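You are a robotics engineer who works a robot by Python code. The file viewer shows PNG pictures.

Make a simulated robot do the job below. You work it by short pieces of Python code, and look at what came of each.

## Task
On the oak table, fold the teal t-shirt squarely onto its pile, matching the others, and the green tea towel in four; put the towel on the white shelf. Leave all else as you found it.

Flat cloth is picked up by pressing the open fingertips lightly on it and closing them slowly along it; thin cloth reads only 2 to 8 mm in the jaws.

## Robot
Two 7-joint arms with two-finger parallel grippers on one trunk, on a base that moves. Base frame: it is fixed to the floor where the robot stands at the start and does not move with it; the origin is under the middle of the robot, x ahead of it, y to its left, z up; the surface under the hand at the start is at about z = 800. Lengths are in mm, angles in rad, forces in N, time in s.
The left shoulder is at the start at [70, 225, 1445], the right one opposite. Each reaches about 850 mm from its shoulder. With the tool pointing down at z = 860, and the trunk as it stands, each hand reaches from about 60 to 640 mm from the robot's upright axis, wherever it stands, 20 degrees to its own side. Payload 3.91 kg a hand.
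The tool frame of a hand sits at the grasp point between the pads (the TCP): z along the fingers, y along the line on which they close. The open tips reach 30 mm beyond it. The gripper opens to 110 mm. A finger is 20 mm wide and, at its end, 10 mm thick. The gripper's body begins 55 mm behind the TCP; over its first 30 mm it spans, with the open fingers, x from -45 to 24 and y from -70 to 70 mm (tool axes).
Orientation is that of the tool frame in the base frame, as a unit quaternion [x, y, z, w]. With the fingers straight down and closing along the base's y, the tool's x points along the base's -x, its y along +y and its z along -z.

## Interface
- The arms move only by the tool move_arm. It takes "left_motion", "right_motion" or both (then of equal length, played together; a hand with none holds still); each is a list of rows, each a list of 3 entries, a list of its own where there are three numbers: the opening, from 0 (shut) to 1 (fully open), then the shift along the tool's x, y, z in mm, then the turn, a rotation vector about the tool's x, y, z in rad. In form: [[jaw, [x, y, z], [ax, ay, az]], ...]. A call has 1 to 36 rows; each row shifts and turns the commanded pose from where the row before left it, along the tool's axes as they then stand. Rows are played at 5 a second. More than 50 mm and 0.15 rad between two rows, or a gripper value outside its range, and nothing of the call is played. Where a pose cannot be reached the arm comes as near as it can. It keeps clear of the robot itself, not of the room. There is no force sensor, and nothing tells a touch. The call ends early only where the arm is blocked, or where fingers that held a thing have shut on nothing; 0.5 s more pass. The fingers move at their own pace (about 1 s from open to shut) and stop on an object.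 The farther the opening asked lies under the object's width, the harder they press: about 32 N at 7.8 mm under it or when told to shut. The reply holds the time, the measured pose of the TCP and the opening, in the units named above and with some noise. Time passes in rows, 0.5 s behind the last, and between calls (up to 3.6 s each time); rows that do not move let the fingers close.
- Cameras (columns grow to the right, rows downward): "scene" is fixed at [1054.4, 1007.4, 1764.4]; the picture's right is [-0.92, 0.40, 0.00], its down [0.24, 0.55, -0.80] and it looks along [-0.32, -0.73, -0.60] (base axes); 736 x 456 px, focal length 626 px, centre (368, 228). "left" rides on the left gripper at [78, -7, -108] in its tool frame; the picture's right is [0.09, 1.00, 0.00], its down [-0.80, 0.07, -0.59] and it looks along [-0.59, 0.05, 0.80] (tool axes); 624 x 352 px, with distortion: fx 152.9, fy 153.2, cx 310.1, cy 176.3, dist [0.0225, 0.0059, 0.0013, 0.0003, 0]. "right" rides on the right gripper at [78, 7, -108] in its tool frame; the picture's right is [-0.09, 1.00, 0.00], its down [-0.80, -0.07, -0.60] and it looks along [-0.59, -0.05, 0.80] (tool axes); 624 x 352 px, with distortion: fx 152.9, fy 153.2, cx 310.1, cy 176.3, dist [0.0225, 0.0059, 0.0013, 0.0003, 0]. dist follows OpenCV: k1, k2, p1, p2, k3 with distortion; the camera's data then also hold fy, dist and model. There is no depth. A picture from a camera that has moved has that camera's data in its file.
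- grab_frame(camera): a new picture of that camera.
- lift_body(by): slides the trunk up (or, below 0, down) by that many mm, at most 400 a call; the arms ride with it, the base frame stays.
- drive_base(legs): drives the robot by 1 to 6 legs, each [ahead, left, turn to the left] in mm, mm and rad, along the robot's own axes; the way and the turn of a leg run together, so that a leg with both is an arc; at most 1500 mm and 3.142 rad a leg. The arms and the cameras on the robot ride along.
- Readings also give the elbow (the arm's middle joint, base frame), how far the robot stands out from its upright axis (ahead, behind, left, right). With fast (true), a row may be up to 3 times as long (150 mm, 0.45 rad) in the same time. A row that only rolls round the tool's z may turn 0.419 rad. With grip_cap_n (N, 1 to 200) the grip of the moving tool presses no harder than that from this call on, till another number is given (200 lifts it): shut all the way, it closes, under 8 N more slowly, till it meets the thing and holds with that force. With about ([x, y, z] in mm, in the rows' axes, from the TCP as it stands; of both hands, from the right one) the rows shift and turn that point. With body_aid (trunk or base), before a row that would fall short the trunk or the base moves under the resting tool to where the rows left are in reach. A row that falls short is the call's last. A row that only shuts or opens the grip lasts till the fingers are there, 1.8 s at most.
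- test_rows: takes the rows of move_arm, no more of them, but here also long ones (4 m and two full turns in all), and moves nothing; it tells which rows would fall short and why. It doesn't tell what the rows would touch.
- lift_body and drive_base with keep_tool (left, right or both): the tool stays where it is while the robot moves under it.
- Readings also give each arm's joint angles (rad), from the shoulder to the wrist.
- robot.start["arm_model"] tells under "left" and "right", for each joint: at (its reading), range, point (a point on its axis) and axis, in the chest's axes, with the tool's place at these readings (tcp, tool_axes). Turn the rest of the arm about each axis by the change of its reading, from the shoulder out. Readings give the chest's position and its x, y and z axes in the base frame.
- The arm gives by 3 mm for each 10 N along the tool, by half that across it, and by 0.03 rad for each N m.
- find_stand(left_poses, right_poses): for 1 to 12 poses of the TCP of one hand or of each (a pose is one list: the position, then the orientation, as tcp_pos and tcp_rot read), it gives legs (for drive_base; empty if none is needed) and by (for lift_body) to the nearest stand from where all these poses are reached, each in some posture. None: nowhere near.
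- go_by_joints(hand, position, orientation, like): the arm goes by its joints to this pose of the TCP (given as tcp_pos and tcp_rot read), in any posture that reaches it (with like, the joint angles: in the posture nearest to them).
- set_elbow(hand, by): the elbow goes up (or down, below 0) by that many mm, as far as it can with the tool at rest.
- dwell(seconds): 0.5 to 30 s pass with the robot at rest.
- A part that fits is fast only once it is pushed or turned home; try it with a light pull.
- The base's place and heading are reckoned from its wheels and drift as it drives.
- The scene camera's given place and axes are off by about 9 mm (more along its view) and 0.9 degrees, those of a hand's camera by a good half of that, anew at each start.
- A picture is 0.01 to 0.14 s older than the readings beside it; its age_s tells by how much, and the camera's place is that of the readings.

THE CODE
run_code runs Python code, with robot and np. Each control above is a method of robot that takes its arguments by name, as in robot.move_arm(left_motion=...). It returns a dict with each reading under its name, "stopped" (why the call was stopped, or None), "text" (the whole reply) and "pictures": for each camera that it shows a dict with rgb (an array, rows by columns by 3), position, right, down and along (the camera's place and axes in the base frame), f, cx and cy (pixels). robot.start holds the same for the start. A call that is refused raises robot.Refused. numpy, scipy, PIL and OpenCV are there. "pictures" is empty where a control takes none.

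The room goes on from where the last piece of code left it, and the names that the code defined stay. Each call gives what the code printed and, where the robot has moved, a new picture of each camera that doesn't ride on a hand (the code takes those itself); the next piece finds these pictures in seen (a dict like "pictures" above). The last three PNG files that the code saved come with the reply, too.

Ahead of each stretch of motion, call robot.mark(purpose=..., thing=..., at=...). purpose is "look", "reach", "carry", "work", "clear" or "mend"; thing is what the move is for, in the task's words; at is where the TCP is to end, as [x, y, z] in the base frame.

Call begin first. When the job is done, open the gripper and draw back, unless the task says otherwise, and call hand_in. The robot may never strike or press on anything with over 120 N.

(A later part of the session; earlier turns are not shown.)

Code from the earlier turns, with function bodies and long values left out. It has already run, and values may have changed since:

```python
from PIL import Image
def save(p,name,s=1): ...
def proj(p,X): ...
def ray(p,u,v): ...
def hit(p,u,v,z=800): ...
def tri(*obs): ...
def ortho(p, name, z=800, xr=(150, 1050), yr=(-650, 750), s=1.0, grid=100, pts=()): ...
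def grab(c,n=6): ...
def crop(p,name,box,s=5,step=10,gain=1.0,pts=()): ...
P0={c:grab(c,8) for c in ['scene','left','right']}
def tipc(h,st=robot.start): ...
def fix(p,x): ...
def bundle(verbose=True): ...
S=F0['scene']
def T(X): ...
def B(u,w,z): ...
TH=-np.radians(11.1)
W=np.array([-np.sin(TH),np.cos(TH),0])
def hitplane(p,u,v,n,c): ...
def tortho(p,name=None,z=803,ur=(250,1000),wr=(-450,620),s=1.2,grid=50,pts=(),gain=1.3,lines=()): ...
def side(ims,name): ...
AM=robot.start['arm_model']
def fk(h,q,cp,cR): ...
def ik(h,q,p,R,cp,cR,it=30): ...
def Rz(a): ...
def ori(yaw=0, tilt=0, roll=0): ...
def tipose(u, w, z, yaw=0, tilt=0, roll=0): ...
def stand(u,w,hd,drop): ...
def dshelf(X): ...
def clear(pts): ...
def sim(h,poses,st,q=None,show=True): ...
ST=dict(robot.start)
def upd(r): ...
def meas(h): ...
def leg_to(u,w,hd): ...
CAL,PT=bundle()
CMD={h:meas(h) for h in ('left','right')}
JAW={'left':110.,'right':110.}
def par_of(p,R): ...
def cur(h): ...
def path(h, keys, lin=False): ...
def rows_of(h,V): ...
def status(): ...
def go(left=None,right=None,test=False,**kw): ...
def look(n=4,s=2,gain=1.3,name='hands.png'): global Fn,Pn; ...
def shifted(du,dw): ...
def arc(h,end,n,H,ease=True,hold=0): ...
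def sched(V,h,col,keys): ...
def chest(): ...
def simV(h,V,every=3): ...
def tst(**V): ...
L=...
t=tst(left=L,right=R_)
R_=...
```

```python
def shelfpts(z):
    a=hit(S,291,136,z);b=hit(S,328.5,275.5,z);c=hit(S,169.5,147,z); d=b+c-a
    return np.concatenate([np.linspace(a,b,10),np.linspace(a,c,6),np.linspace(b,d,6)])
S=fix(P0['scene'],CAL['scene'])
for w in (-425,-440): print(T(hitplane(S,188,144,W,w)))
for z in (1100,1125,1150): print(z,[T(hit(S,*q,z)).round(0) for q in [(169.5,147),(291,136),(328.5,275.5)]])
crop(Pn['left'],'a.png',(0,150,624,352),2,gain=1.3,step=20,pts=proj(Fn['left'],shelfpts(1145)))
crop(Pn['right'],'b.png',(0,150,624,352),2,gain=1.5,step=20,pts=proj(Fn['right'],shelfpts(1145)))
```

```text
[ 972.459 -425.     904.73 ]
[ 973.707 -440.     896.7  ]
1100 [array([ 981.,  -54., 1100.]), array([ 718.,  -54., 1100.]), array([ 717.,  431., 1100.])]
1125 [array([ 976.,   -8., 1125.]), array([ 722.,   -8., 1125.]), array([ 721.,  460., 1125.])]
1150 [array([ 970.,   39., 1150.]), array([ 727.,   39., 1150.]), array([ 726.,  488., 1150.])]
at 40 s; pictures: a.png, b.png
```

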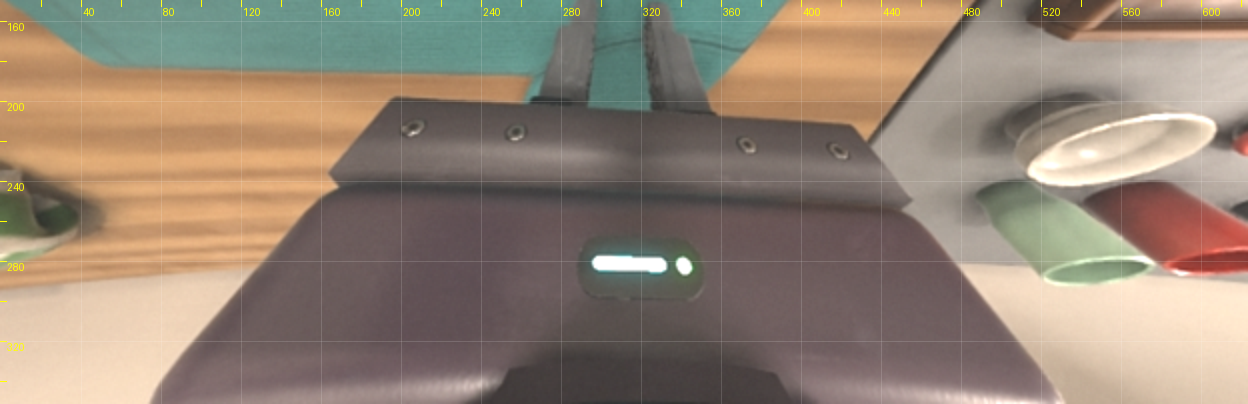

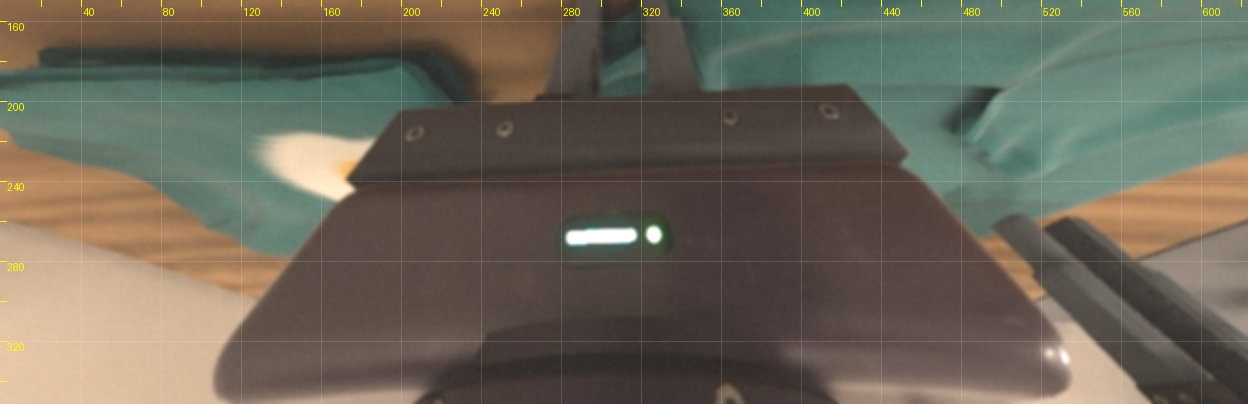

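```python
robot.mark(purpose='reach',thing='teal t-shirt (far sleeve and hem corner)',at=tipose(624,64,802,0,0)[0].round().tolist())
R_=path('right',[(3,400,85,835,0,0,0,22),(9,500,68,850,-2,0,0,22)])
go(right=R_); look(name=None); Fa=Fn
crop(Pn['right'],'c.png',(200,40,560,200),4,gain=2.1,step=10)
def drive(legs,**kw):
    r=upd(robot.drive_base(legs=legs,**kw))
    for h in CMD: CMD[h]=meas(h)
    print(r['stopped'],'base',T(list(ST['robot x, y, heading'][:2])+[0]).round(1),np.degrees(ST['robot x, y, heading'][2]-TH).round(1)); status(); return r
def lift(by,**kw):
    r=upd(robot.lift_body(by=by,**kw))
    for h in CMD: CMD[h]=meas(h)
    print(r['stopped'],ST['chest position']); status(); return r
drive([[70,0,0]]); look()
side([tortho(Fn['left'],None,803,(450,780),(100,540),1.8,gain=1.4),tortho(Fn['right'],None,803,(450,780),(-150,300),1.8,gain=1.9)],'b.png')
```

```text
right 9 rows, max step 24.8 mm 0.009 rad
left cmd [572. 366. 832.  -5.  -0.   0.  24.] meas [571.  365.4 831.8  -5.    0.    0.1] open 23.6 q [ 1.4   0.46 -2.06  1.32 -0.98 -0.02  2.37] elb [ 404.  541. 1287.]
right cmd [500.  68. 850.  -2.  -0.   0.  22.] meas [498.2  68.2 850.1  -1.6  -0.3  -0.2] open 22.8 q [ 1.33  0.55 -1.92  1.63 -1.1  -0.23  2.66] elb [ 393. -169. 1274.]
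None base [136.1 197.7   0. ] 0.2
left cmd [640.6 365.8 831.5  -5.   -0.1   0.1  24. ] meas [640.6 365.8 831.5  -5.   -0.1   0.1] open 23.6 q [ 1.4   0.46 -2.06  1.32 -0.98 -0.02  2.37] elb [ 474.  541. 1287.]
right cmd [567.5  68.6 849.8  -1.6  -0.1  -0.2  22. ] meas [567.5  68.6 849.8  -1.6  -0.1  -0.2] open 22.8 q [ 1.33  0.55 -1.92  1.63 -1.1  -0.23  2.66] elb [ 462. -168. 1274.]
at 44 s; pictures: scene, c.png, hands.png, b.png
```

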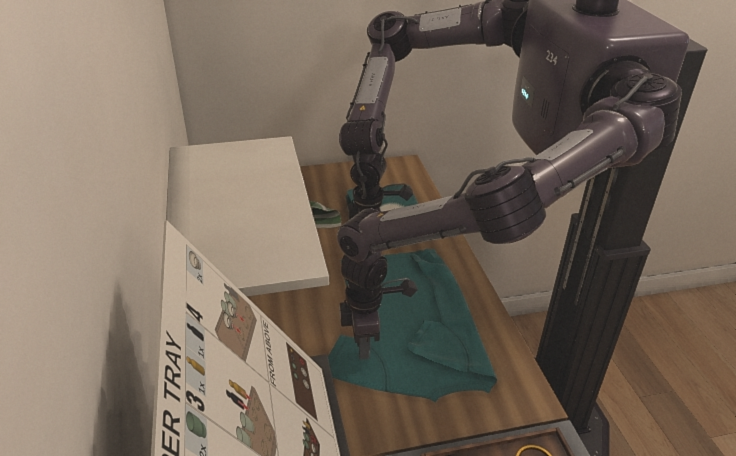

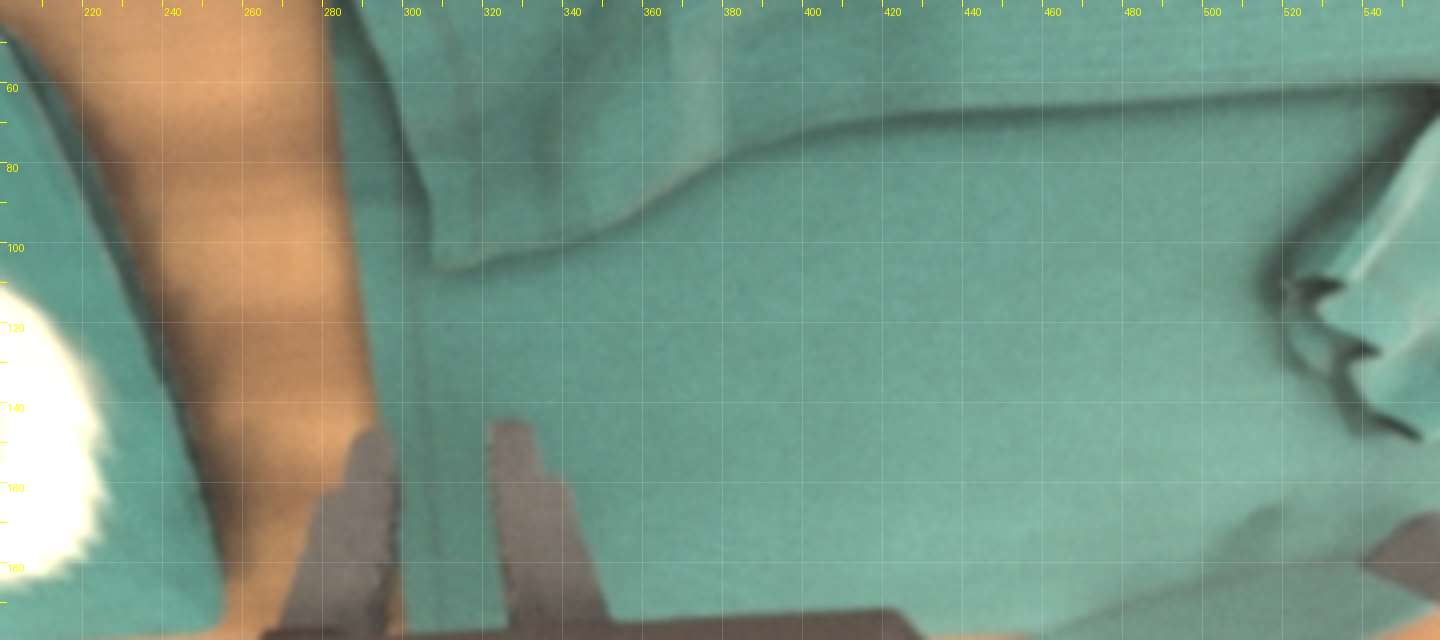

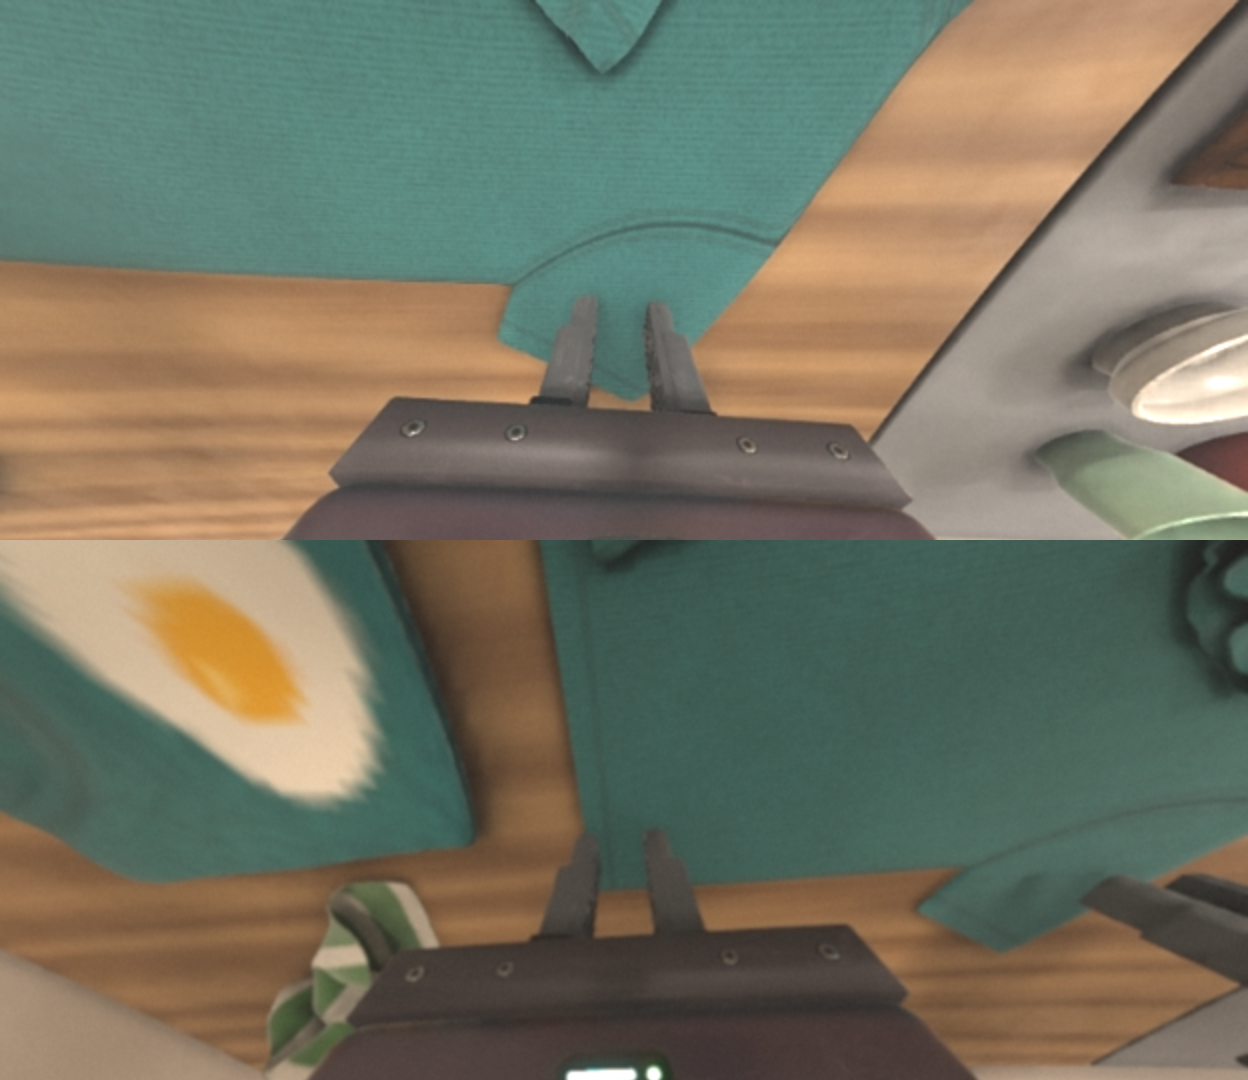

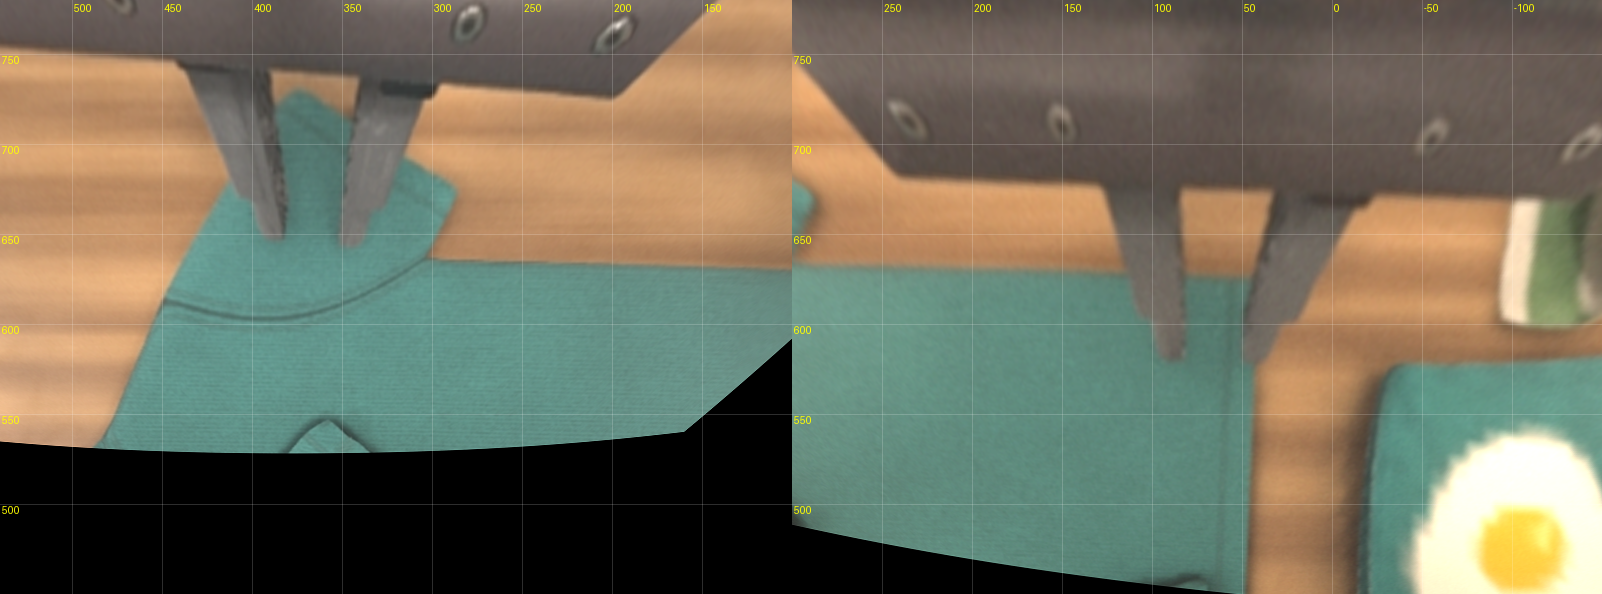

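```python
L=path('left',[(5,710,370,816,15,1,0,22),(8,715,370.5,800.5,15,1,0,22)])
R_=path('right',[(5,619,64,818,-2,1,0,22),(8,623,64,800.5,-2,1,0,22)])
t=tst(left=L,right=R_); print(t); simV('left',L,4)
assert t.startswith('every')
go(L,R_); look(name=None)
side([tortho(Fn['left'],None,803,(660,780),(300,440),4,gain=1.4,grid=20),tortho(Fn['right'],None,803,(560,680),(0,140),4,gain=1.9,grid=20)],'b.png')
```

```text
every row is in reach
4 [704. 370. 820.  14.   1.   0.] q [ 1.32  0.3  -2.01  0.92 -1.01  0.08  2.51] err 0 0.00 elb [ 488.  493. 1262.] wr [ 701.  369. 1040.] shelf -25 wall 734
8 [715. 370. 800.  15.   1.   0.] q [ 1.27  0.22 -2.03  0.76 -0.98  0.13  2.48] err 0 0.00 elb [ 488.  471. 1247.] wr [ 711.  369. 1021.] shelf -21 wall 731
left 8 rows, max step 20.5 mm 0.109 rad
right 8 rows, max step 16.4 mm 0.007 rad
STOPPED stopped in row 4 (left hand): the arm was blocked; the commanded pose is now the measured one time_s: 45.3
left_tcp_pos: [731.3, 231.0, 857.9]
left_tcp_rot: [0.053, 0.999, -0.003, 0.003]
left_opening: 23.6
left_joint angles: [1.354, 0.396, -2.011, 1.138, -1.002, 0.021, 2.449]
left_elbow: [570.0, 421.0, 1275.0]
right_tcp_pos: [594.4, -49.1, 868.7]
right_tcp_rot: [0.111, 0.994, 0.001, 0.003]
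right_opening: 22.8
right_joint angles: [1.309, 0.511, -1.911, 1.504, -1.082, -0.204, 2.588]
right_elbow: [427.0, -244.0, 1268.0]
left joints allow a turn about the tool's z of: [5.76, -0.873]
right joints allow a turn about the tool's z of: [0.524, -5.934]
trunk travel left (down, up): [-839.0, 101.0]
robot x, y, heading: [171.4, 167.8, -0.19]
stands out: [590.0, 260.0, 400.0, 430.0]
chest position: [175.1, 166.2, 1344.1]
chest axes: [[0.9822, -0.1876, -0.0039], [0.1876, 0.9822, 0.0], [0.0039, -0.0007, 1.0]]
stopped in row 4 (left hand): the arm was blocked; the commanded pose is now the measured one
left cmd [715.  370.5 800.5  15.    1.   -0.   22. ] meas [673.4 367.3 827.8   5.    0.4   0.3] open 23.6 q [ 1.35  0.4  -2.01  1.14 -1.    0.02  2.45] elb [ 478.  523. 1275.]
right cmd [623.   64.  800.5  -2.    1.    0.   22. ] meas [592.9  66.3 838.6  -1.6   0.3  -0.2] open 22.8 q [ 1.31  0.51 -1.91  1.5  -1.08 -0.2   2.59] elb [ 466. -157. 1268.]
at 45 s; pictures: scene, b.png
```

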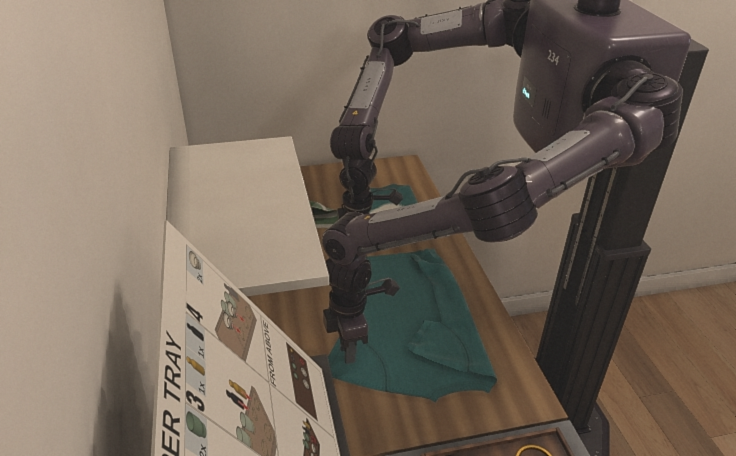

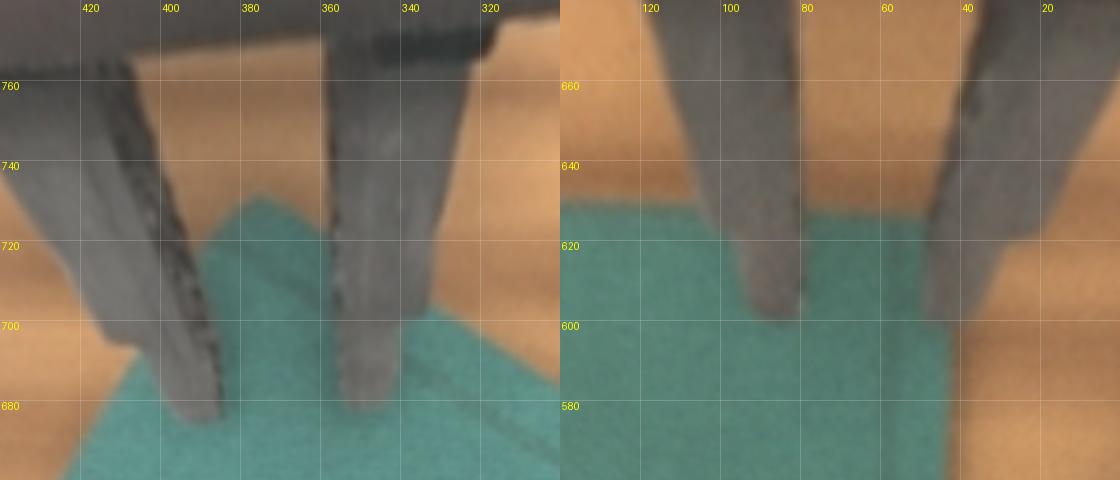

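```python
for h in CMD: CMD[h]=meas(h); JAW[h]=ST[h+'_opening']
_go=go
def go(left=None,right=None,test=False,**kw):
    r=_go(left,right,test,**kw)
    if r is not None and (r['stopped'] or 'short' in r['text']):
        for h in CMD: CMD[h]=meas(h)
    return r
for h in CMD:
    t,R,pts,ax=fk(h,ST[h+'_joint angles'],*chest()); print(h,T(t).round(0)); print(T(pts).round(0),clear(pts)); print(T(ax).round(2))
t,R,pts,ax=fk('left',ST['left_joint angles'],*chest())
crop(Pn['scene'],'a.png',(260,150,480,370),5,gain=1.6,pts=proj(Fn['scene'],pts))
print(ST['text'])
```

```text
left [671. 367. 859.]
[[ 206.  351. 1344.]
 [ 206.  421. 1344.]
 [ 287.  457. 1326.]
 [ 481.  522. 1274.]
 [ 667.  367. 1124.]
 [ 669.  368. 1049.]
 [ 670.  368.  994.]] (np.float64(2.4943634360857416), np.float64(736.9829398179627))
[[ 0.01 -1.   -0.  ]
 [ 0.22  0.    0.98]
 [-0.9  -0.39  0.2 ]
 [-0.36  0.39 -0.85]
 [-0.71 -0.7  -0.02]
 [-0.7   0.71 -0.01]
 [-0.01  0.    1.  ]]
right [591.  66. 869.]
[[ 208.   41. 1344.]
 [ 208.  -29. 1344.]
 [ 284.  -72. 1324.]
 [ 469. -158. 1267.]
 [ 602.   57. 1133.]
 [ 589.   65. 1059.]
 [ 590.   65. 1004.]] (np.float64(68.36625376258746), np.float64(212.42421632410606))
[[ 0.01 -1.   -0.  ]
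 [-0.26 -0.   -0.97]
 [ 0.84 -0.48 -0.23]
 [ 0.4   0.29  0.87]
 [ 0.82 -0.54 -0.2 ]
 [ 0.55  0.83  0.  ]
 [ 0.01  0.   -1.  ]]
time_s: 45.3
left_tcp_pos: [731.3, 231.0, 857.9]
left_tcp_rot: [0.053, 0.999, -0.003, 0.003]
left_opening: 23.6
left_joint angles: [1.354, 0.396, -2.011, 1.138, -1.002, 0.021, 2.449]
left_elbow: [570.0, 421.0, 1275.0]
right_tcp_pos: [594.4, -49.1, 868.7]
right_tcp_rot: [0.111, 0.994, 0.001, 0.003]
right_opening: 22.8
right_joint angles: [1.309, 0.511, -1.911, 1.504, -1.082, -0.204, 2.588]
right_elbow: [427.0, -244.0, 1268.0]
left joints allow a turn about the tool's z of: [5.76, -0.873]
right joints allow a turn about the tool's z of: [0.524, -5.934]
trunk travel left (down, up): [-839.0, 101.0]
robot x, y, heading: [171.4, 167.8, -0.19]
stands out: [590.0, 260.0, 400.0, 430.0]
chest position: [175.1, 166.2, 1344.1]
chest axes: [[0.9822, -0.1876, -0.0039], [0.1876, 0.9822, 0.0], [0.0039, -0.0007, 1.0]]
stopped in row 4 (left hand): the arm was blocked; the commanded pose is now the measured one
at 45 s; pictures: a.png
```

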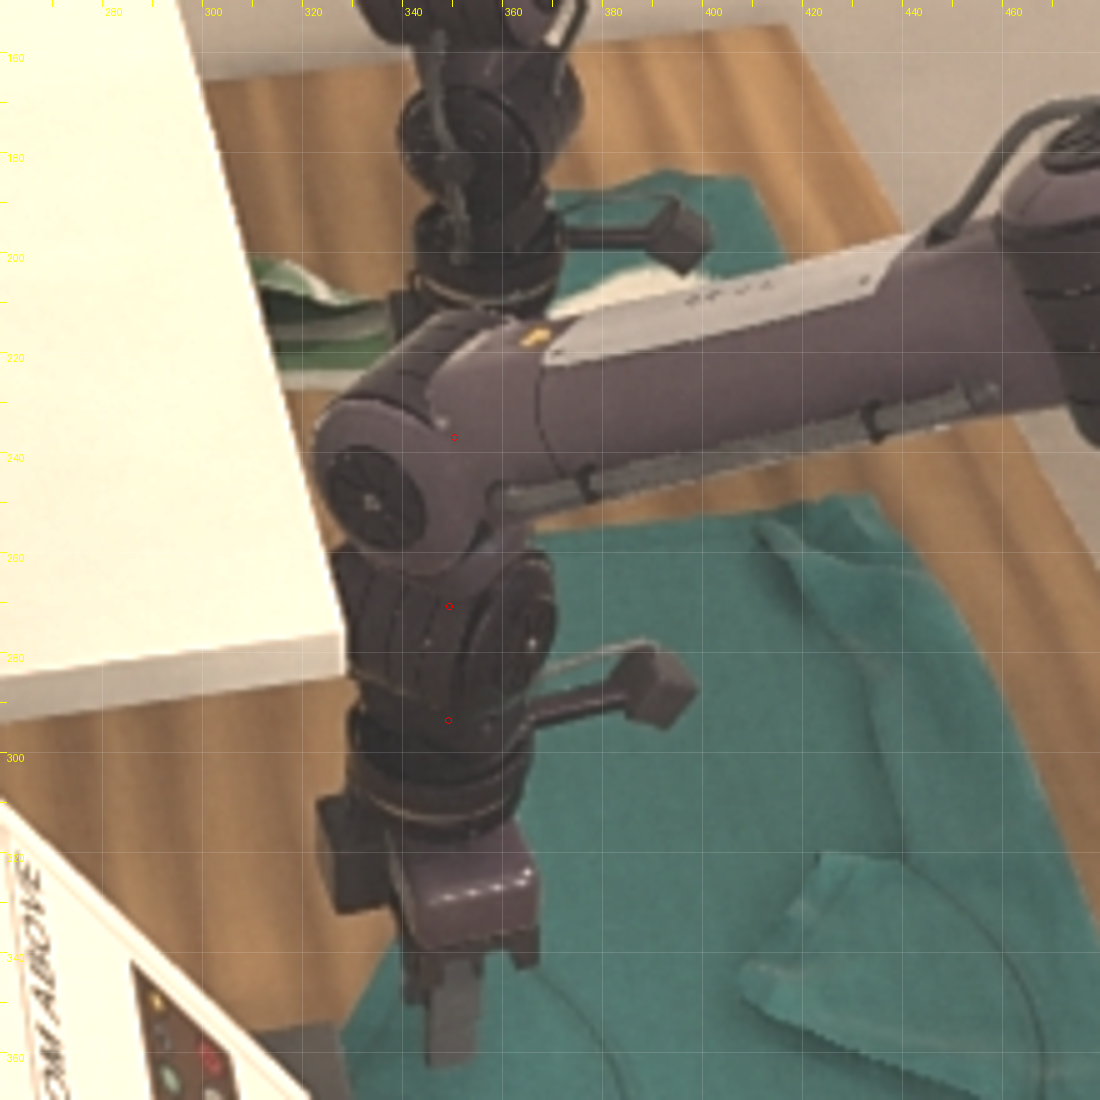

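```python
def clear(pts,axs=None):
    segs=[(pts[1],pts[3]),(pts[3],pts[4]),(pts[4],pts[5]),(pts[5],pts[6])]
    X=np.concatenate([np.linspace(a,b,12) for a,b in segs])
    return dshelf(X).min()-55, T(X)[:,1].min()+425-58
def minclear(h,V):
    q=np.array(ST[h+'_joint angles']); cp,cR=chest(); m=np.array([1e9,1e9])
    for v in V:
        q,ep,er,pts=ik(h,q,*tipose(*v[:6]),cp,cR); m=np.minimum(m,clear(pts))
    return m.round(0)
def safe(left=None,right=None,margin=15,**kw):
    V={h:v for h,v in (('left',left),('right',right)) if v is not None}
    t=tst(**V); c={h:minclear(h,v) for h,v in V.items()}; print(t,c)
    assert t.startswith('every'),'reach'
    assert min(x.min() for x in c.values())>margin,'clearance'
    return go(left,right,**kw)
robot.mark(purpose='mend',thing='left wrist (clear of the white shelf)',at=tipose(645,367,828,5,0)[0].round().tolist())
go(path('left',[(3,645,367,828,5,0,0,22)]))
r=upd(robot.set_elbow(hand='left',by=-220)); print(r['text']); CMD['left']=meas('left')
t,R,pts,ax=fk('left',ST['left_joint angles'],*chest()); print(T(pts).round(0),clear(pts))
```

```text
left 3 rows, max step 9.4 mm 0.003 rad
left cmd [645. 367. 828.   5.  -0.   0.  22.] meas [644.7 366.7 828.    4.9   0.4   0.3] open 23.6 q [ 1.35  0.47 -2.    1.29 -1.   -0.06  2.5 ] elb [ 470.  544. 1277.]
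right cmd [592.9  66.3 838.6  -1.6   0.3  -0.2  22.8] meas [593.2  66.1 838.2  -1.6   0.3  -0.2] open 22.8 q [ 1.31  0.51 -1.91  1.51 -1.08 -0.21  2.59] elb [ 466. -157. 1268.]
time_s: 48.6
left_tcp_pos: [703.2, 236.1, 857.5]
left_tcp_rot: [0.056, 0.998, 0.0, 0.001]
left_opening: 23.6
left_joint angles: [0.66, 0.368, -0.691, 1.122, -1.464, -0.915, 1.955]
left_elbow: [482.0, 434.0, 1128.0]
left hand out of reach, approached as far as the arm can: row 1
right_tcp_pos: [594.3, -49.2, 867.8]
right_tcp_rot: [0.111, 0.994, 0.001, 0.002]
right_opening: 22.8
right_joint angles: [1.309, 0.511, -1.911, 1.506, -1.082, -0.206, 2.59]
right_elbow: [427.0, -244.0, 1267.0]
trunk travel left (down, up): [-839.0, 101.0]
robot x, y, heading: [171.5, 167.8, -0.19]
stands out: [580.0, 260.0, 400.0, 430.0]
chest position: [176.0, 166.0, 1343.8]
chest axes: [[0.9822, -0.1875, -0.0046], [0.1875, 0.9823, 0.0], [0.0045, -0.0009, 1.0]]
[[ 207.  351. 1344.]
 [ 207.  421. 1344.]
 [ 258.  454. 1278.]
 [ 392.  518. 1128.]
 [ 660.  423. 1095.]
 [ 642.  367. 1049.]
 [ 643.  367.  994.]] (np.float64(11.983834561639142), np.float64(733.5467671097746))
at 49 s; pictures: scene
```

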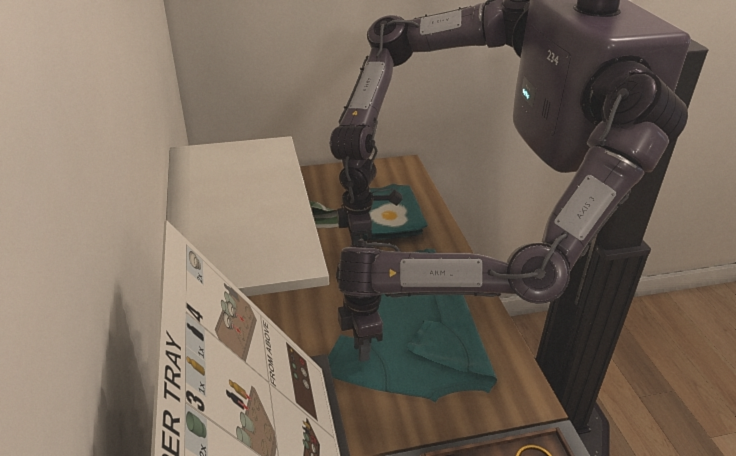

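```python
def family(h,p,R,q0=None,st=None,n=60,step=0.08,show=True,every=4):
    cp,cR=st or chest(); q0=np.array(ST[h+'_joint angles'] if q0 is None else q0); rg=np.array(AM[h]['range'])
    q0,ep,er,_=ik(h,q0,p,R,cp,cR,100); out=[]
    if ep>3: print('unreached',ep,er); return []
    for sg in (-1,1):
        q=q0.copy(); prev=None; o=[]
        for k in range(n):
            t,Rt,pts,axs=fk(h,q,cp,cR); J=np.r_[np.cross(axs,t-pts).T/200,axs.T]
            v=np.linalg.svd(J)[2][-1]
            v=v*(np.sign(v@prev) if prev is not None else sg); prev=v
            o.append((q.copy(),pts))
            q=q+step*v
            if (q<rg[:,0]).any() or (q>rg[:,1]).any(): break
            q,ep,er,_=ik(h,q,p,R,cp,cR,5)
            if ep>2: break
        out=o[::-1] if sg<0 else out+o[1:]
    if show:
        for q,pts in out[::every]+out[-1:]: print('  q',q.round(2),'elb',T(pts[3]).round(0),'j5',T(pts[4]).round(0),'shelf %.0f wall %.0f'%clear(pts))
    return out
for tl_ in (0,12,22):
    print(tl_); family('left',*tipose(715,370,800,15,tl_),every=7)
print('now+tilt'); _=family('left',*tipose(665,368,825,10,20),every=7)
```

```text
0
  q [ 0.92 -0.38  0.88  0.56  1.18 -0.62 -1.15] elb [ 440.  325. 1180.] j5 [ 708.  328. 1081.] shelf -14 wall 692
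  q [ 0.79 -0.34  0.5   0.6   1.13 -0.92 -0.93] elb [ 422.  331. 1155.] j5 [ 693.  314. 1065.] shelf 7 wall 681
  q [ 0.66 -0.27  0.17  0.71  0.98 -1.19 -0.66] elb [ 400.  346. 1126.] j5 [ 673.  315. 1048.] shelf 32 wall 682
  q [ 0.55 -0.18 -0.02  0.85  0.69 -1.36 -0.31] elb [ 378.  369. 1102.] j5 [ 653.  330. 1036.] shelf 44 wall 697
  q [ 0.49 -0.1  -0.09  0.94  0.31 -1.43  0.07] elb [ 365.  391. 1090.] j5 [ 642.  356. 1031.] shelf 45 wall 723
  q [ 0.48 -0.04 -0.09  0.96 -0.09 -1.44  0.45] elb [ 363.  410. 1087.] j5 [ 642.  384. 1030.] shelf 45 wall 737
  q [ 0.53  0.02 -0.11  0.9  -0.49 -1.4   0.83] elb [ 374.  427. 1094.] j5 [ 653.  410. 1033.] shelf 44 wall 737
  q [ 0.62  0.1  -0.22  0.79 -0.84 -1.29  1.2 ] elb [ 396.  447. 1112.] j5 [ 672.  428. 1040.] shelf 38 wall 737
  q [ 0.76  0.16 -0.47  0.65 -1.06 -1.07  1.52] elb [ 423.  463. 1139.] j5 [ 695.  433. 1056.] shelf 15 wall 737
  q [ 0.89  0.2  -0.82  0.57 -1.17 -0.77  1.77] elb [ 446.  469. 1168.] j5 [ 712.  422. 1074.] shelf -7 wall 737
  q [ 1.02  0.21 -1.21  0.55 -1.19 -0.45  1.97] elb [ 462.  468. 1193.] j5 [ 720.  402. 1087.] shelf -22 wall 737
  q [ 1.13  0.21 -1.6   0.6  -1.14 -0.14  2.19] elb [ 475.  466. 1215.] j5 [ 719.  380. 1094.] shelf -29 wall 737
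  q [ 1.24  0.2  -1.98  0.69 -1.02  0.14  2.42] elb [ 486.  463. 1240.] j5 [ 709.  362. 1094.] shelf -26 wall 729
  q [ 1.36  0.15 -2.34  0.8  -0.81  0.35  2.69] elb [ 496.  455. 1268.] j5 [ 696.  353. 1091.] shelf -15 wall 720
  q [ 1.42  0.11 -2.52  0.85 -0.66  0.44  2.86] elb [ 500.  446. 1283.] j5 [ 688.  354. 1088.] shelf -8 wall 721
12
  q [ 0.47 -0.38  0.23  1.02  0.96 -0.98 -0.76] elb [ 350.  315. 1102.] j5 [ 631.  304. 1049.] shelf 57 wall 671
  q [ 0.38 -0.24 -0.01  1.08  0.78 -1.16 -0.43] elb [ 334.  350. 1081.] j5 [ 613.  313. 1034.] shelf 60 wall 680
  q [ 0.33 -0.11 -0.15  1.15  0.47 -1.26 -0.03] elb [ 322.  387. 1068.] j5 [ 599.  337. 1025.] shelf 60 wall 704
  q [ 0.32  0.   -0.21  1.18  0.1  -1.3   0.37] elb [ 319.  418. 1065.] j5 [ 596.  365. 1023.] shelf 60 wall 725
  q [ 0.35  0.09 -0.26  1.17 -0.28 -1.29  0.76] elb [ 327.  445. 1069.] j5 [ 605.  392. 1027.] shelf 60 wall 725
  q [ 0.43  0.18 -0.36  1.12 -0.62 -1.22  1.16] elb [ 347.  470. 1082.] j5 [ 623.  412. 1036.] shelf 60 wall 725
  q [ 0.56  0.28 -0.57  1.05 -0.88 -1.08  1.54] elb [ 375.  496. 1106.] j5 [ 645.  420. 1052.] shelf 48 wall 725
  q [ 0.73  0.37 -0.89  1.   -1.01 -0.85  1.86] elb [ 406.  516. 1139.] j5 [ 662.  412. 1069.] shelf 24 wall 725
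  q [ 0.92  0.41 -1.27  1.   -1.02 -0.61  2.13] elb [ 434.  525. 1177.] j5 [ 670.  396. 1082.] shelf 9 wall 725
  q [ 1.12  0.41 -1.66  1.02 -0.96 -0.37  2.37] elb [ 460.  523. 1217.] j5 [ 670.  377. 1090.] shelf 5 wall 725
  q [ 1.3   0.34 -2.05  1.06 -0.84 -0.15  2.61] elb [ 482.  507. 1257.] j5 [ 663.  362. 1092.] shelf 10 wall 725
  q [ 1.46  0.23 -2.42  1.11 -0.66  0.04  2.88] elb [ 498.  478. 1294.] j5 [ 653.  353. 1090.] shelf 20 wall 720
  q [ 1.49  0.19 -2.52  1.12 -0.6   0.08  2.96] elb [ 501.  467. 1304.] j5 [ 651.  352. 1089.] shelf 23 wall 719
22
  q [ 0.28 -0.38  0.13  1.22  0.77 -0.89 -0.59] elb [ 302.  313. 1080.] j5 [ 583.  301. 1033.] shelf 87 wall 668
  q [ 0.22 -0.19 -0.11  1.25  0.62 -1.04 -0.23] elb [ 290.  363. 1061.] j5 [ 569.  316. 1019.] shelf 87 wall 683
  q [ 0.21 -0.01 -0.27  1.29  0.35 -1.13  0.18] elb [ 287.  413. 1054.] j5 [ 561.  341. 1012.] shelf 87 wall 708
  q [ 0.24  0.13 -0.38  1.31  0.04 -1.17  0.6 ] elb [ 295.  455. 1058.] j5 [ 564.  370. 1014.] shelf 87 wall 716
  q [ 0.31  0.26 -0.5   1.3  -0.29 -1.15  1.02] elb [ 313.  490. 1071.] j5 [ 577.  393. 1023.] shelf 87 wall 716
  q [ 0.44  0.38 -0.68  1.26 -0.56 -1.07  1.42] elb [ 341.  520. 1094.] j5 [ 597.  406. 1038.] shelf 87 wall 716
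  q [ 0.63  0.47 -0.96  1.23 -0.74 -0.93  1.79] elb [ 377.  542. 1127.] j5 [ 616.  404. 1054.] shelf 70 wall 716
  q [ 0.85  0.51 -1.31  1.21 -0.82 -0.76  2.11] elb [ 413.  552. 1168.] j5 [ 628.  392. 1068.] shelf 52 wall 716
  q [ 1.08  0.49 -1.69  1.21 -0.81 -0.57  2.39] elb [ 446.  547. 1212.] j5 [ 632.  377. 1077.] shelf 45 wall 716
  q [ 1.3   0.41 -2.08  1.23 -0.74 -0.39  2.66] elb [ 475.  525. 1257.] j5 [ 630.  361. 1082.] shelf 45 wall 716
  q [ 1.47  0.25 -2.44  1.25 -0.6  -0.23  2.94] elb [ 497.  486. 1298.] j5 [ 623.  349. 1082.] shelf 51 wall 716
  q [ 1.49  0.23 -2.49  1.26 -0.58 -0.21  2.98] elb [ 499.  479. 1303.] j5 [ 622.  348. 1082.] shelf 52 wall 715
now+tilt
  q [ 0.11 -0.37  0.01  1.48  0.91 -1.04 -0.77] elb [ 258.  314. 1068.] j5 [ 543.  301. 1055.] shelf 101 wall 668
  q [ 0.07 -0.15 -0.18  1.51  0.71 -1.18 -0.37] elb [ 246.  373. 1050.] j5 [ 526.  318. 1040.] shelf 101 wall 685
  q [ 0.05  0.01 -0.27  1.55  0.4  -1.26  0.04] elb [ 241.  420. 1045.] j5 [ 517.  345. 1033.] shelf 101 wall 712
  q [ 0.07  0.14 -0.31  1.57  0.04 -1.28  0.45] elb [ 245.  457. 1048.] j5 [ 518.  374. 1033.] shelf 101 wall 722
  q [ 0.12  0.25 -0.35  1.56 -0.32 -1.27  0.86] elb [ 260.  488. 1056.] j5 [ 531.  400. 1040.] shelf 101 wall 722
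  q [ 0.22  0.36 -0.46  1.52 -0.64 -1.21  1.27] elb [ 286.  520. 1071.] j5 [ 551.  416. 1053.] shelf 101 wall 722
  q [ 0.39  0.49 -0.67  1.49 -0.86 -1.09  1.67] elb [ 322.  552. 1099.] j5 [ 574.  419. 1070.] shelf 100 wall 722
  q [ 0.62  0.6  -1.    1.47 -0.95 -0.92  1.99] elb [ 363.  577. 1140.] j5 [ 589.  410. 1086.] shelf 83 wall 722
  q [ 0.88  0.65 -1.38  1.47 -0.94 -0.75  2.24] elb [ 402.  587. 1187.] j5 [ 595.  396. 1098.] shelf 74 wall 722
  q [ 1.15  0.62 -1.77  1.49 -0.87 -0.58  2.47] elb [ 438.  581. 1236.] j5 [ 595.  382. 1105.] shelf 72 wall 722
  q [ 1.4   0.51 -2.15  1.51 -0.75 -0.43  2.7 ] elb [ 470.  555. 1288.] j5 [ 592.  368. 1109.] shelf 76 wall 722
  q [ 1.6   0.32 -2.51  1.53 -0.58 -0.29  2.96] elb [ 495.  507. 1336.] j5 [ 585.  358. 1110.] shelf 82 wall 722
  q [ 1.62  0.3  -2.54  1.53 -0.56 -0.27  2.98] elb [ 497.  501. 1340.] j5 [ 584.  357. 1110.] shelf 83 wall 722
at 49 s; pictures: none, as the robot has not moved
```

```python
L=path('left',[(2,655,367,827,7,8,0,22),(5,685,368,822,12,20,0,22),(8,713,370,812,15,21,0,22),(10,715,370.5,800.5,15,21,0,22)])
R_=path('right',[(7,621,64,815,-2,3,0,22),(10,623,64,800.5,-2,3,0,22)])
simV('left',L,1); simV('right',R_,3)
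robot.mark(purpose='reach',thing='teal t-shirt (far sleeve and hem corner)',at=tipose(*L[-1,:6])[0].round().tolist())
safe(L,R_,margin=12); look(name=None)
side([tortho(Fn['left'],None,803,(660,780),(300,440),4,gain=1.4,grid=20),tortho(Fn['right'],None,803,(560,680),(0,140),4,gain=1.9,grid=20)],'b.png')
```

```text
1 [649. 367. 827.   6.   4.  -0.] q [ 0.6   0.38 -0.64  1.19 -1.39 -0.98  1.91] err 0 0.00 elb [ 378.  522. 1118.] wr [ 634.  365. 1048.] shelf 27 wall 732
2 [655. 367. 827.   7.   8.   0.] q [ 0.55  0.41 -0.65  1.27 -1.29 -1.    1.88] err 0 0.00 elb [ 366.  530. 1113.] wr [ 625.  363. 1046.] shelf 41 wall 730
3 [664. 367. 826.   9.  13.   0.] q [ 0.52  0.44 -0.68  1.34 -1.15 -1.02  1.84] err 0 0.00 elb [ 356.  540. 1111.] wr [ 616.  360. 1043.] shelf 58 wall 727
4 [674. 368. 824.  10.  17.   0.] q [ 0.5   0.48 -0.74  1.39 -0.98 -1.03  1.8 ] err 0 0.00 elb [ 349.  549. 1112.] wr [ 609.  356. 1037.] shelf 74 wall 723
5 [685. 368. 822.  12.  20.   0.] q [ 0.51  0.49 -0.78  1.39 -0.88 -1.03  1.77] err 0 0.00 elb [ 350.  551. 1114.] wr [ 611.  352. 1032.] shelf 78 wall 719
6 [696. 369. 819.  13.  21.   0.] q [ 0.53  0.47 -0.8   1.34 -0.84 -1.02  1.76] err 0 0.00 elb [ 356.  546. 1115.] wr [ 621.  351. 1029.] shelf 73 wall 718
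7 [707. 369. 816.  14.  21.   0.] q [ 0.56  0.45 -0.81  1.29 -0.81 -1.01  1.74] err 0 0.00 elb [ 363.  541. 1116.] wr [ 631.  350. 1025.] shelf 68 wall 717
8 [713. 370. 812.  15.  21.   0.] q [ 0.57  0.44 -0.83  1.26 -0.78 -1.    1.73] err 0 0.00 elb [ 367.  538. 1117.] wr [ 637.  350. 1021.] shelf 66 wall 717
9 [714. 370. 807.  15.  21.   0.] q [ 0.58  0.44 -0.84  1.24 -0.76 -0.99  1.72] err 0 0.00 elb [ 368.  536. 1118.] wr [ 638.  350. 1016.] shelf 68 wall 717
10 [715. 370. 800.  15.  21.   0.] q [ 0.58  0.44 -0.86  1.22 -0.74 -0.97  1.71] err 0 0.00 elb [ 369.  535. 1118.] wr [ 639.  350. 1010.] shelf 71 wall 717
3 [609.  65. 830.  -2.   2.  -0.] q [ 1.3   0.49 -1.92  1.44 -1.05 -0.21  2.55] err 0 0.00 elb [ 472. -151. 1263.] wr [ 602.   65. 1050.] shelf 55 wall 216
6 [619.  64. 819.  -2.   3.  -0.] q [ 1.28  0.46 -1.93  1.38 -1.01 -0.21  2.53] err 0 0.00 elb [ 473. -145. 1258.] wr [ 608.   64. 1039.] shelf 50 wall 222
9 [623.  64. 806.  -2.   3.   0.] q [ 1.26  0.44 -1.94  1.33 -0.99 -0.21  2.5 ] err 0 0.00 elb [ 473. -139. 1251.] wr [ 611.   64. 1026.] shelf 50 wall 228
10 [623.  64. 800.  -2.   3.   0.] q [ 1.25  0.43 -1.94  1.32 -0.98 -0.2   2.5 ] err 0 0.00 elb [ 473. -137. 1248.] wr [ 611.   64. 1021.] shelf 51 wall 230
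every row is in reach {'left': array([ 27., 717.]), 'right': array([ 49., 212.])}
left 10 rows, max step 11.4 mm 0.089 rad
right 10 rows, max step 6.3 mm 0.011 rad
left cmd [715.  370.5 800.5  15.   21.    0.   22. ] meas [715.1 371.  802.3  15.2  21.2   0.3] open 22.6 q [ 0.6   0.45 -0.89  1.23 -0.76 -0.96  1.76] elb [ 369.  540. 1123.]
right cmd [623.   64.  800.5  -2.    3.    0.   22. ] meas [622.9  63.5 802.1  -2.1   2.8   0.3] open 22.1 q [ 1.24  0.44 -1.92  1.32 -1.   -0.21  2.5 ] elb [ 468. -137. 1248.]
at 52 s; pictures: scene, b.png
```

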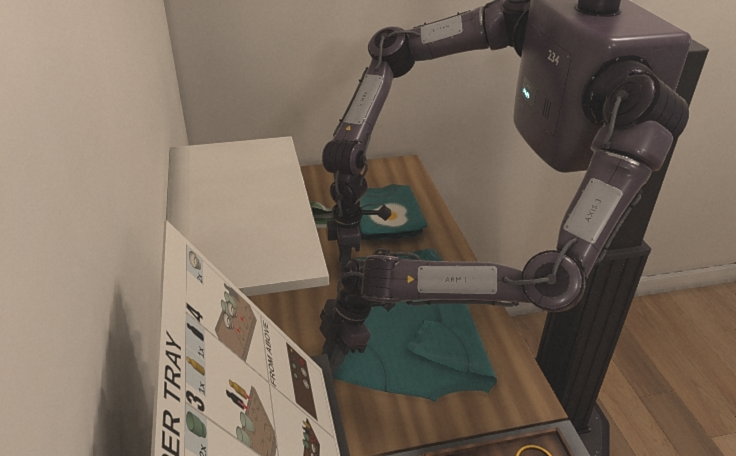

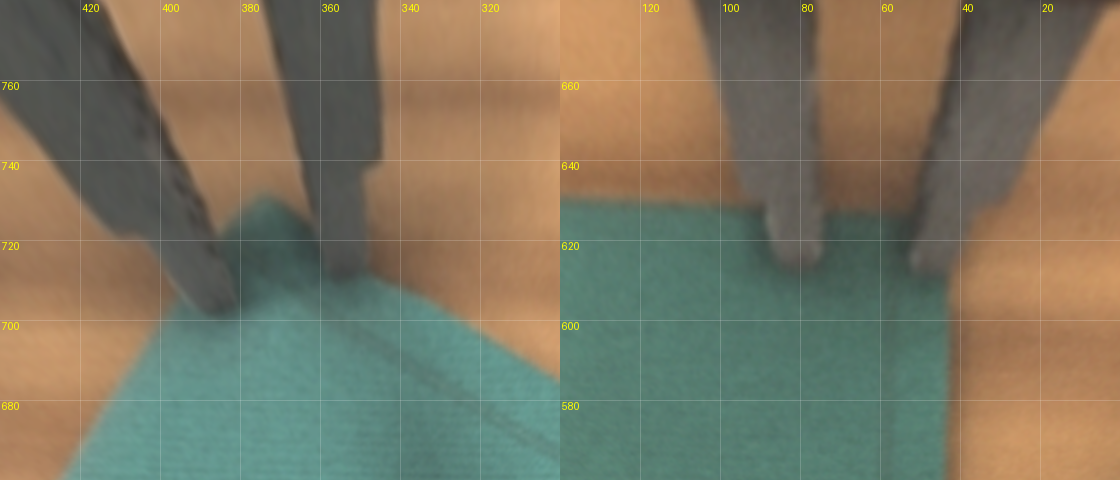

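```python
go(path('left',[(5,715,370.5,800.5,15,21,0,0),(7,715,370.5,800.5,15,21,0,0)],lin=True),path('right',[(5,623,72,800.5,-2,3,0,0),(7,623,72,800.5,-2,3,0,0)],lin=True))
look(name=None)
def tipviews(name='t.png',box=(240,100,380,200),s=5):
    ims=[Image.fromarray(np.clip(Pn[c]['rgb']*g,0,255).astype(np.uint8)).crop(box).resize(((box[2]-box[0])*s,(box[3]-box[1])*s),Image.BICUBIC) for c,g in (('left',1.4),('right',1.8))]
    side(ims,name)
tipviews()
```

```text
left 7 rows, max step 0.0 mm 0.000 rad
right 7 rows, max step 1.6 mm 0.000 rad
left cmd [715.  370.5 800.5  15.   21.    0.    0. ] meas [714.6 369.9 802.4  15.1  21.4   0.1] open 2.0 q [ 0.6   0.45 -0.9   1.23 -0.76 -0.96  1.76] elb [ 369.  540. 1122.]
right cmd [623.   72.  800.5  -2.    3.    0.    0. ] meas [623.7  70.6 802.4  -2.1   3.2   0.4] open 5.9 q [ 1.24  0.42 -1.92  1.32 -1.   -0.22  2.51] elb [ 470. -133. 1247.]
at 53 s; pictures: scene, t.png
```

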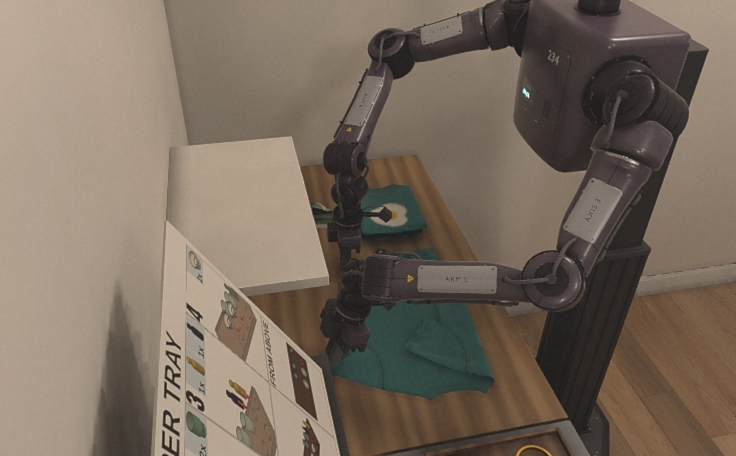

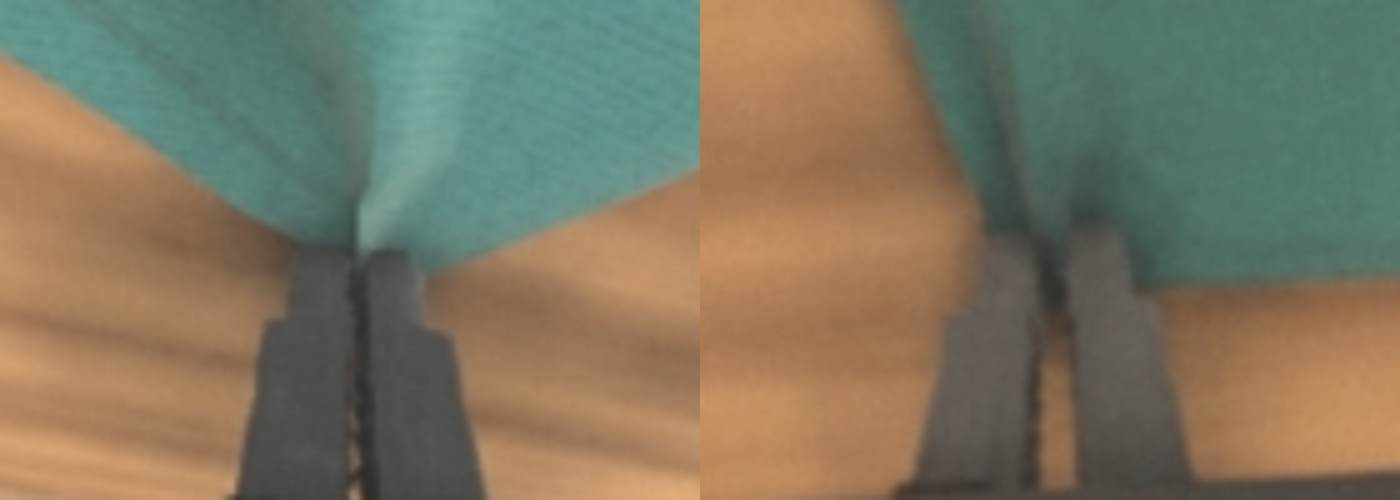

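```python
robot.mark(purpose='work',thing='teal t-shirt (fold the far side in)',at=tipose(455,381,832,-10,45)[0].round().tolist())
L=path('left',[(2,703,371,815,14,23,0,0),(6,640,374,868,8,28,0,0),(10,575,377,912,0,32,0,0)])
R_=path('right',[(2,620,72,807,-2,6,0,0),(6,594,72,826,-2,16,0,0),(10,562,73,842,-2,26,0,0)])
safe(L,R_); look()
tortho(Fn['scene'],'a.png',804,(280,800),(-100,580),1.7,lines=[[(549,40),(564,465)]],gain=1.5)
```

```text
every row is in reach {'left': array([ 72., 717.]), 'right': array([ 55., 175.])}
left 10 rows, max step 23.7 mm 0.041 rad
right 10 rows, max step 10.6 mm 0.047 rad
left cmd [575. 377. 912.  -0.  32.   0.   0.] meas [574.5 377.3 912.    0.1  32.   -0.2] open 2.0 q [ 0.34  0.97 -0.91  2.14 -0.73 -1.07  1.86] elb [ 274.  662. 1177.]
right cmd [562.  73. 842.  -2.  26.   0.   0.] meas [562.   72.7 840.9  -2.2  26.    0.1] open 5.9 q [ 1.22  0.66 -2.    1.9  -0.78 -0.88  2.63] elb [ 436. -197. 1251.]
at 56 s; pictures: scene, hands.png, a.png
```

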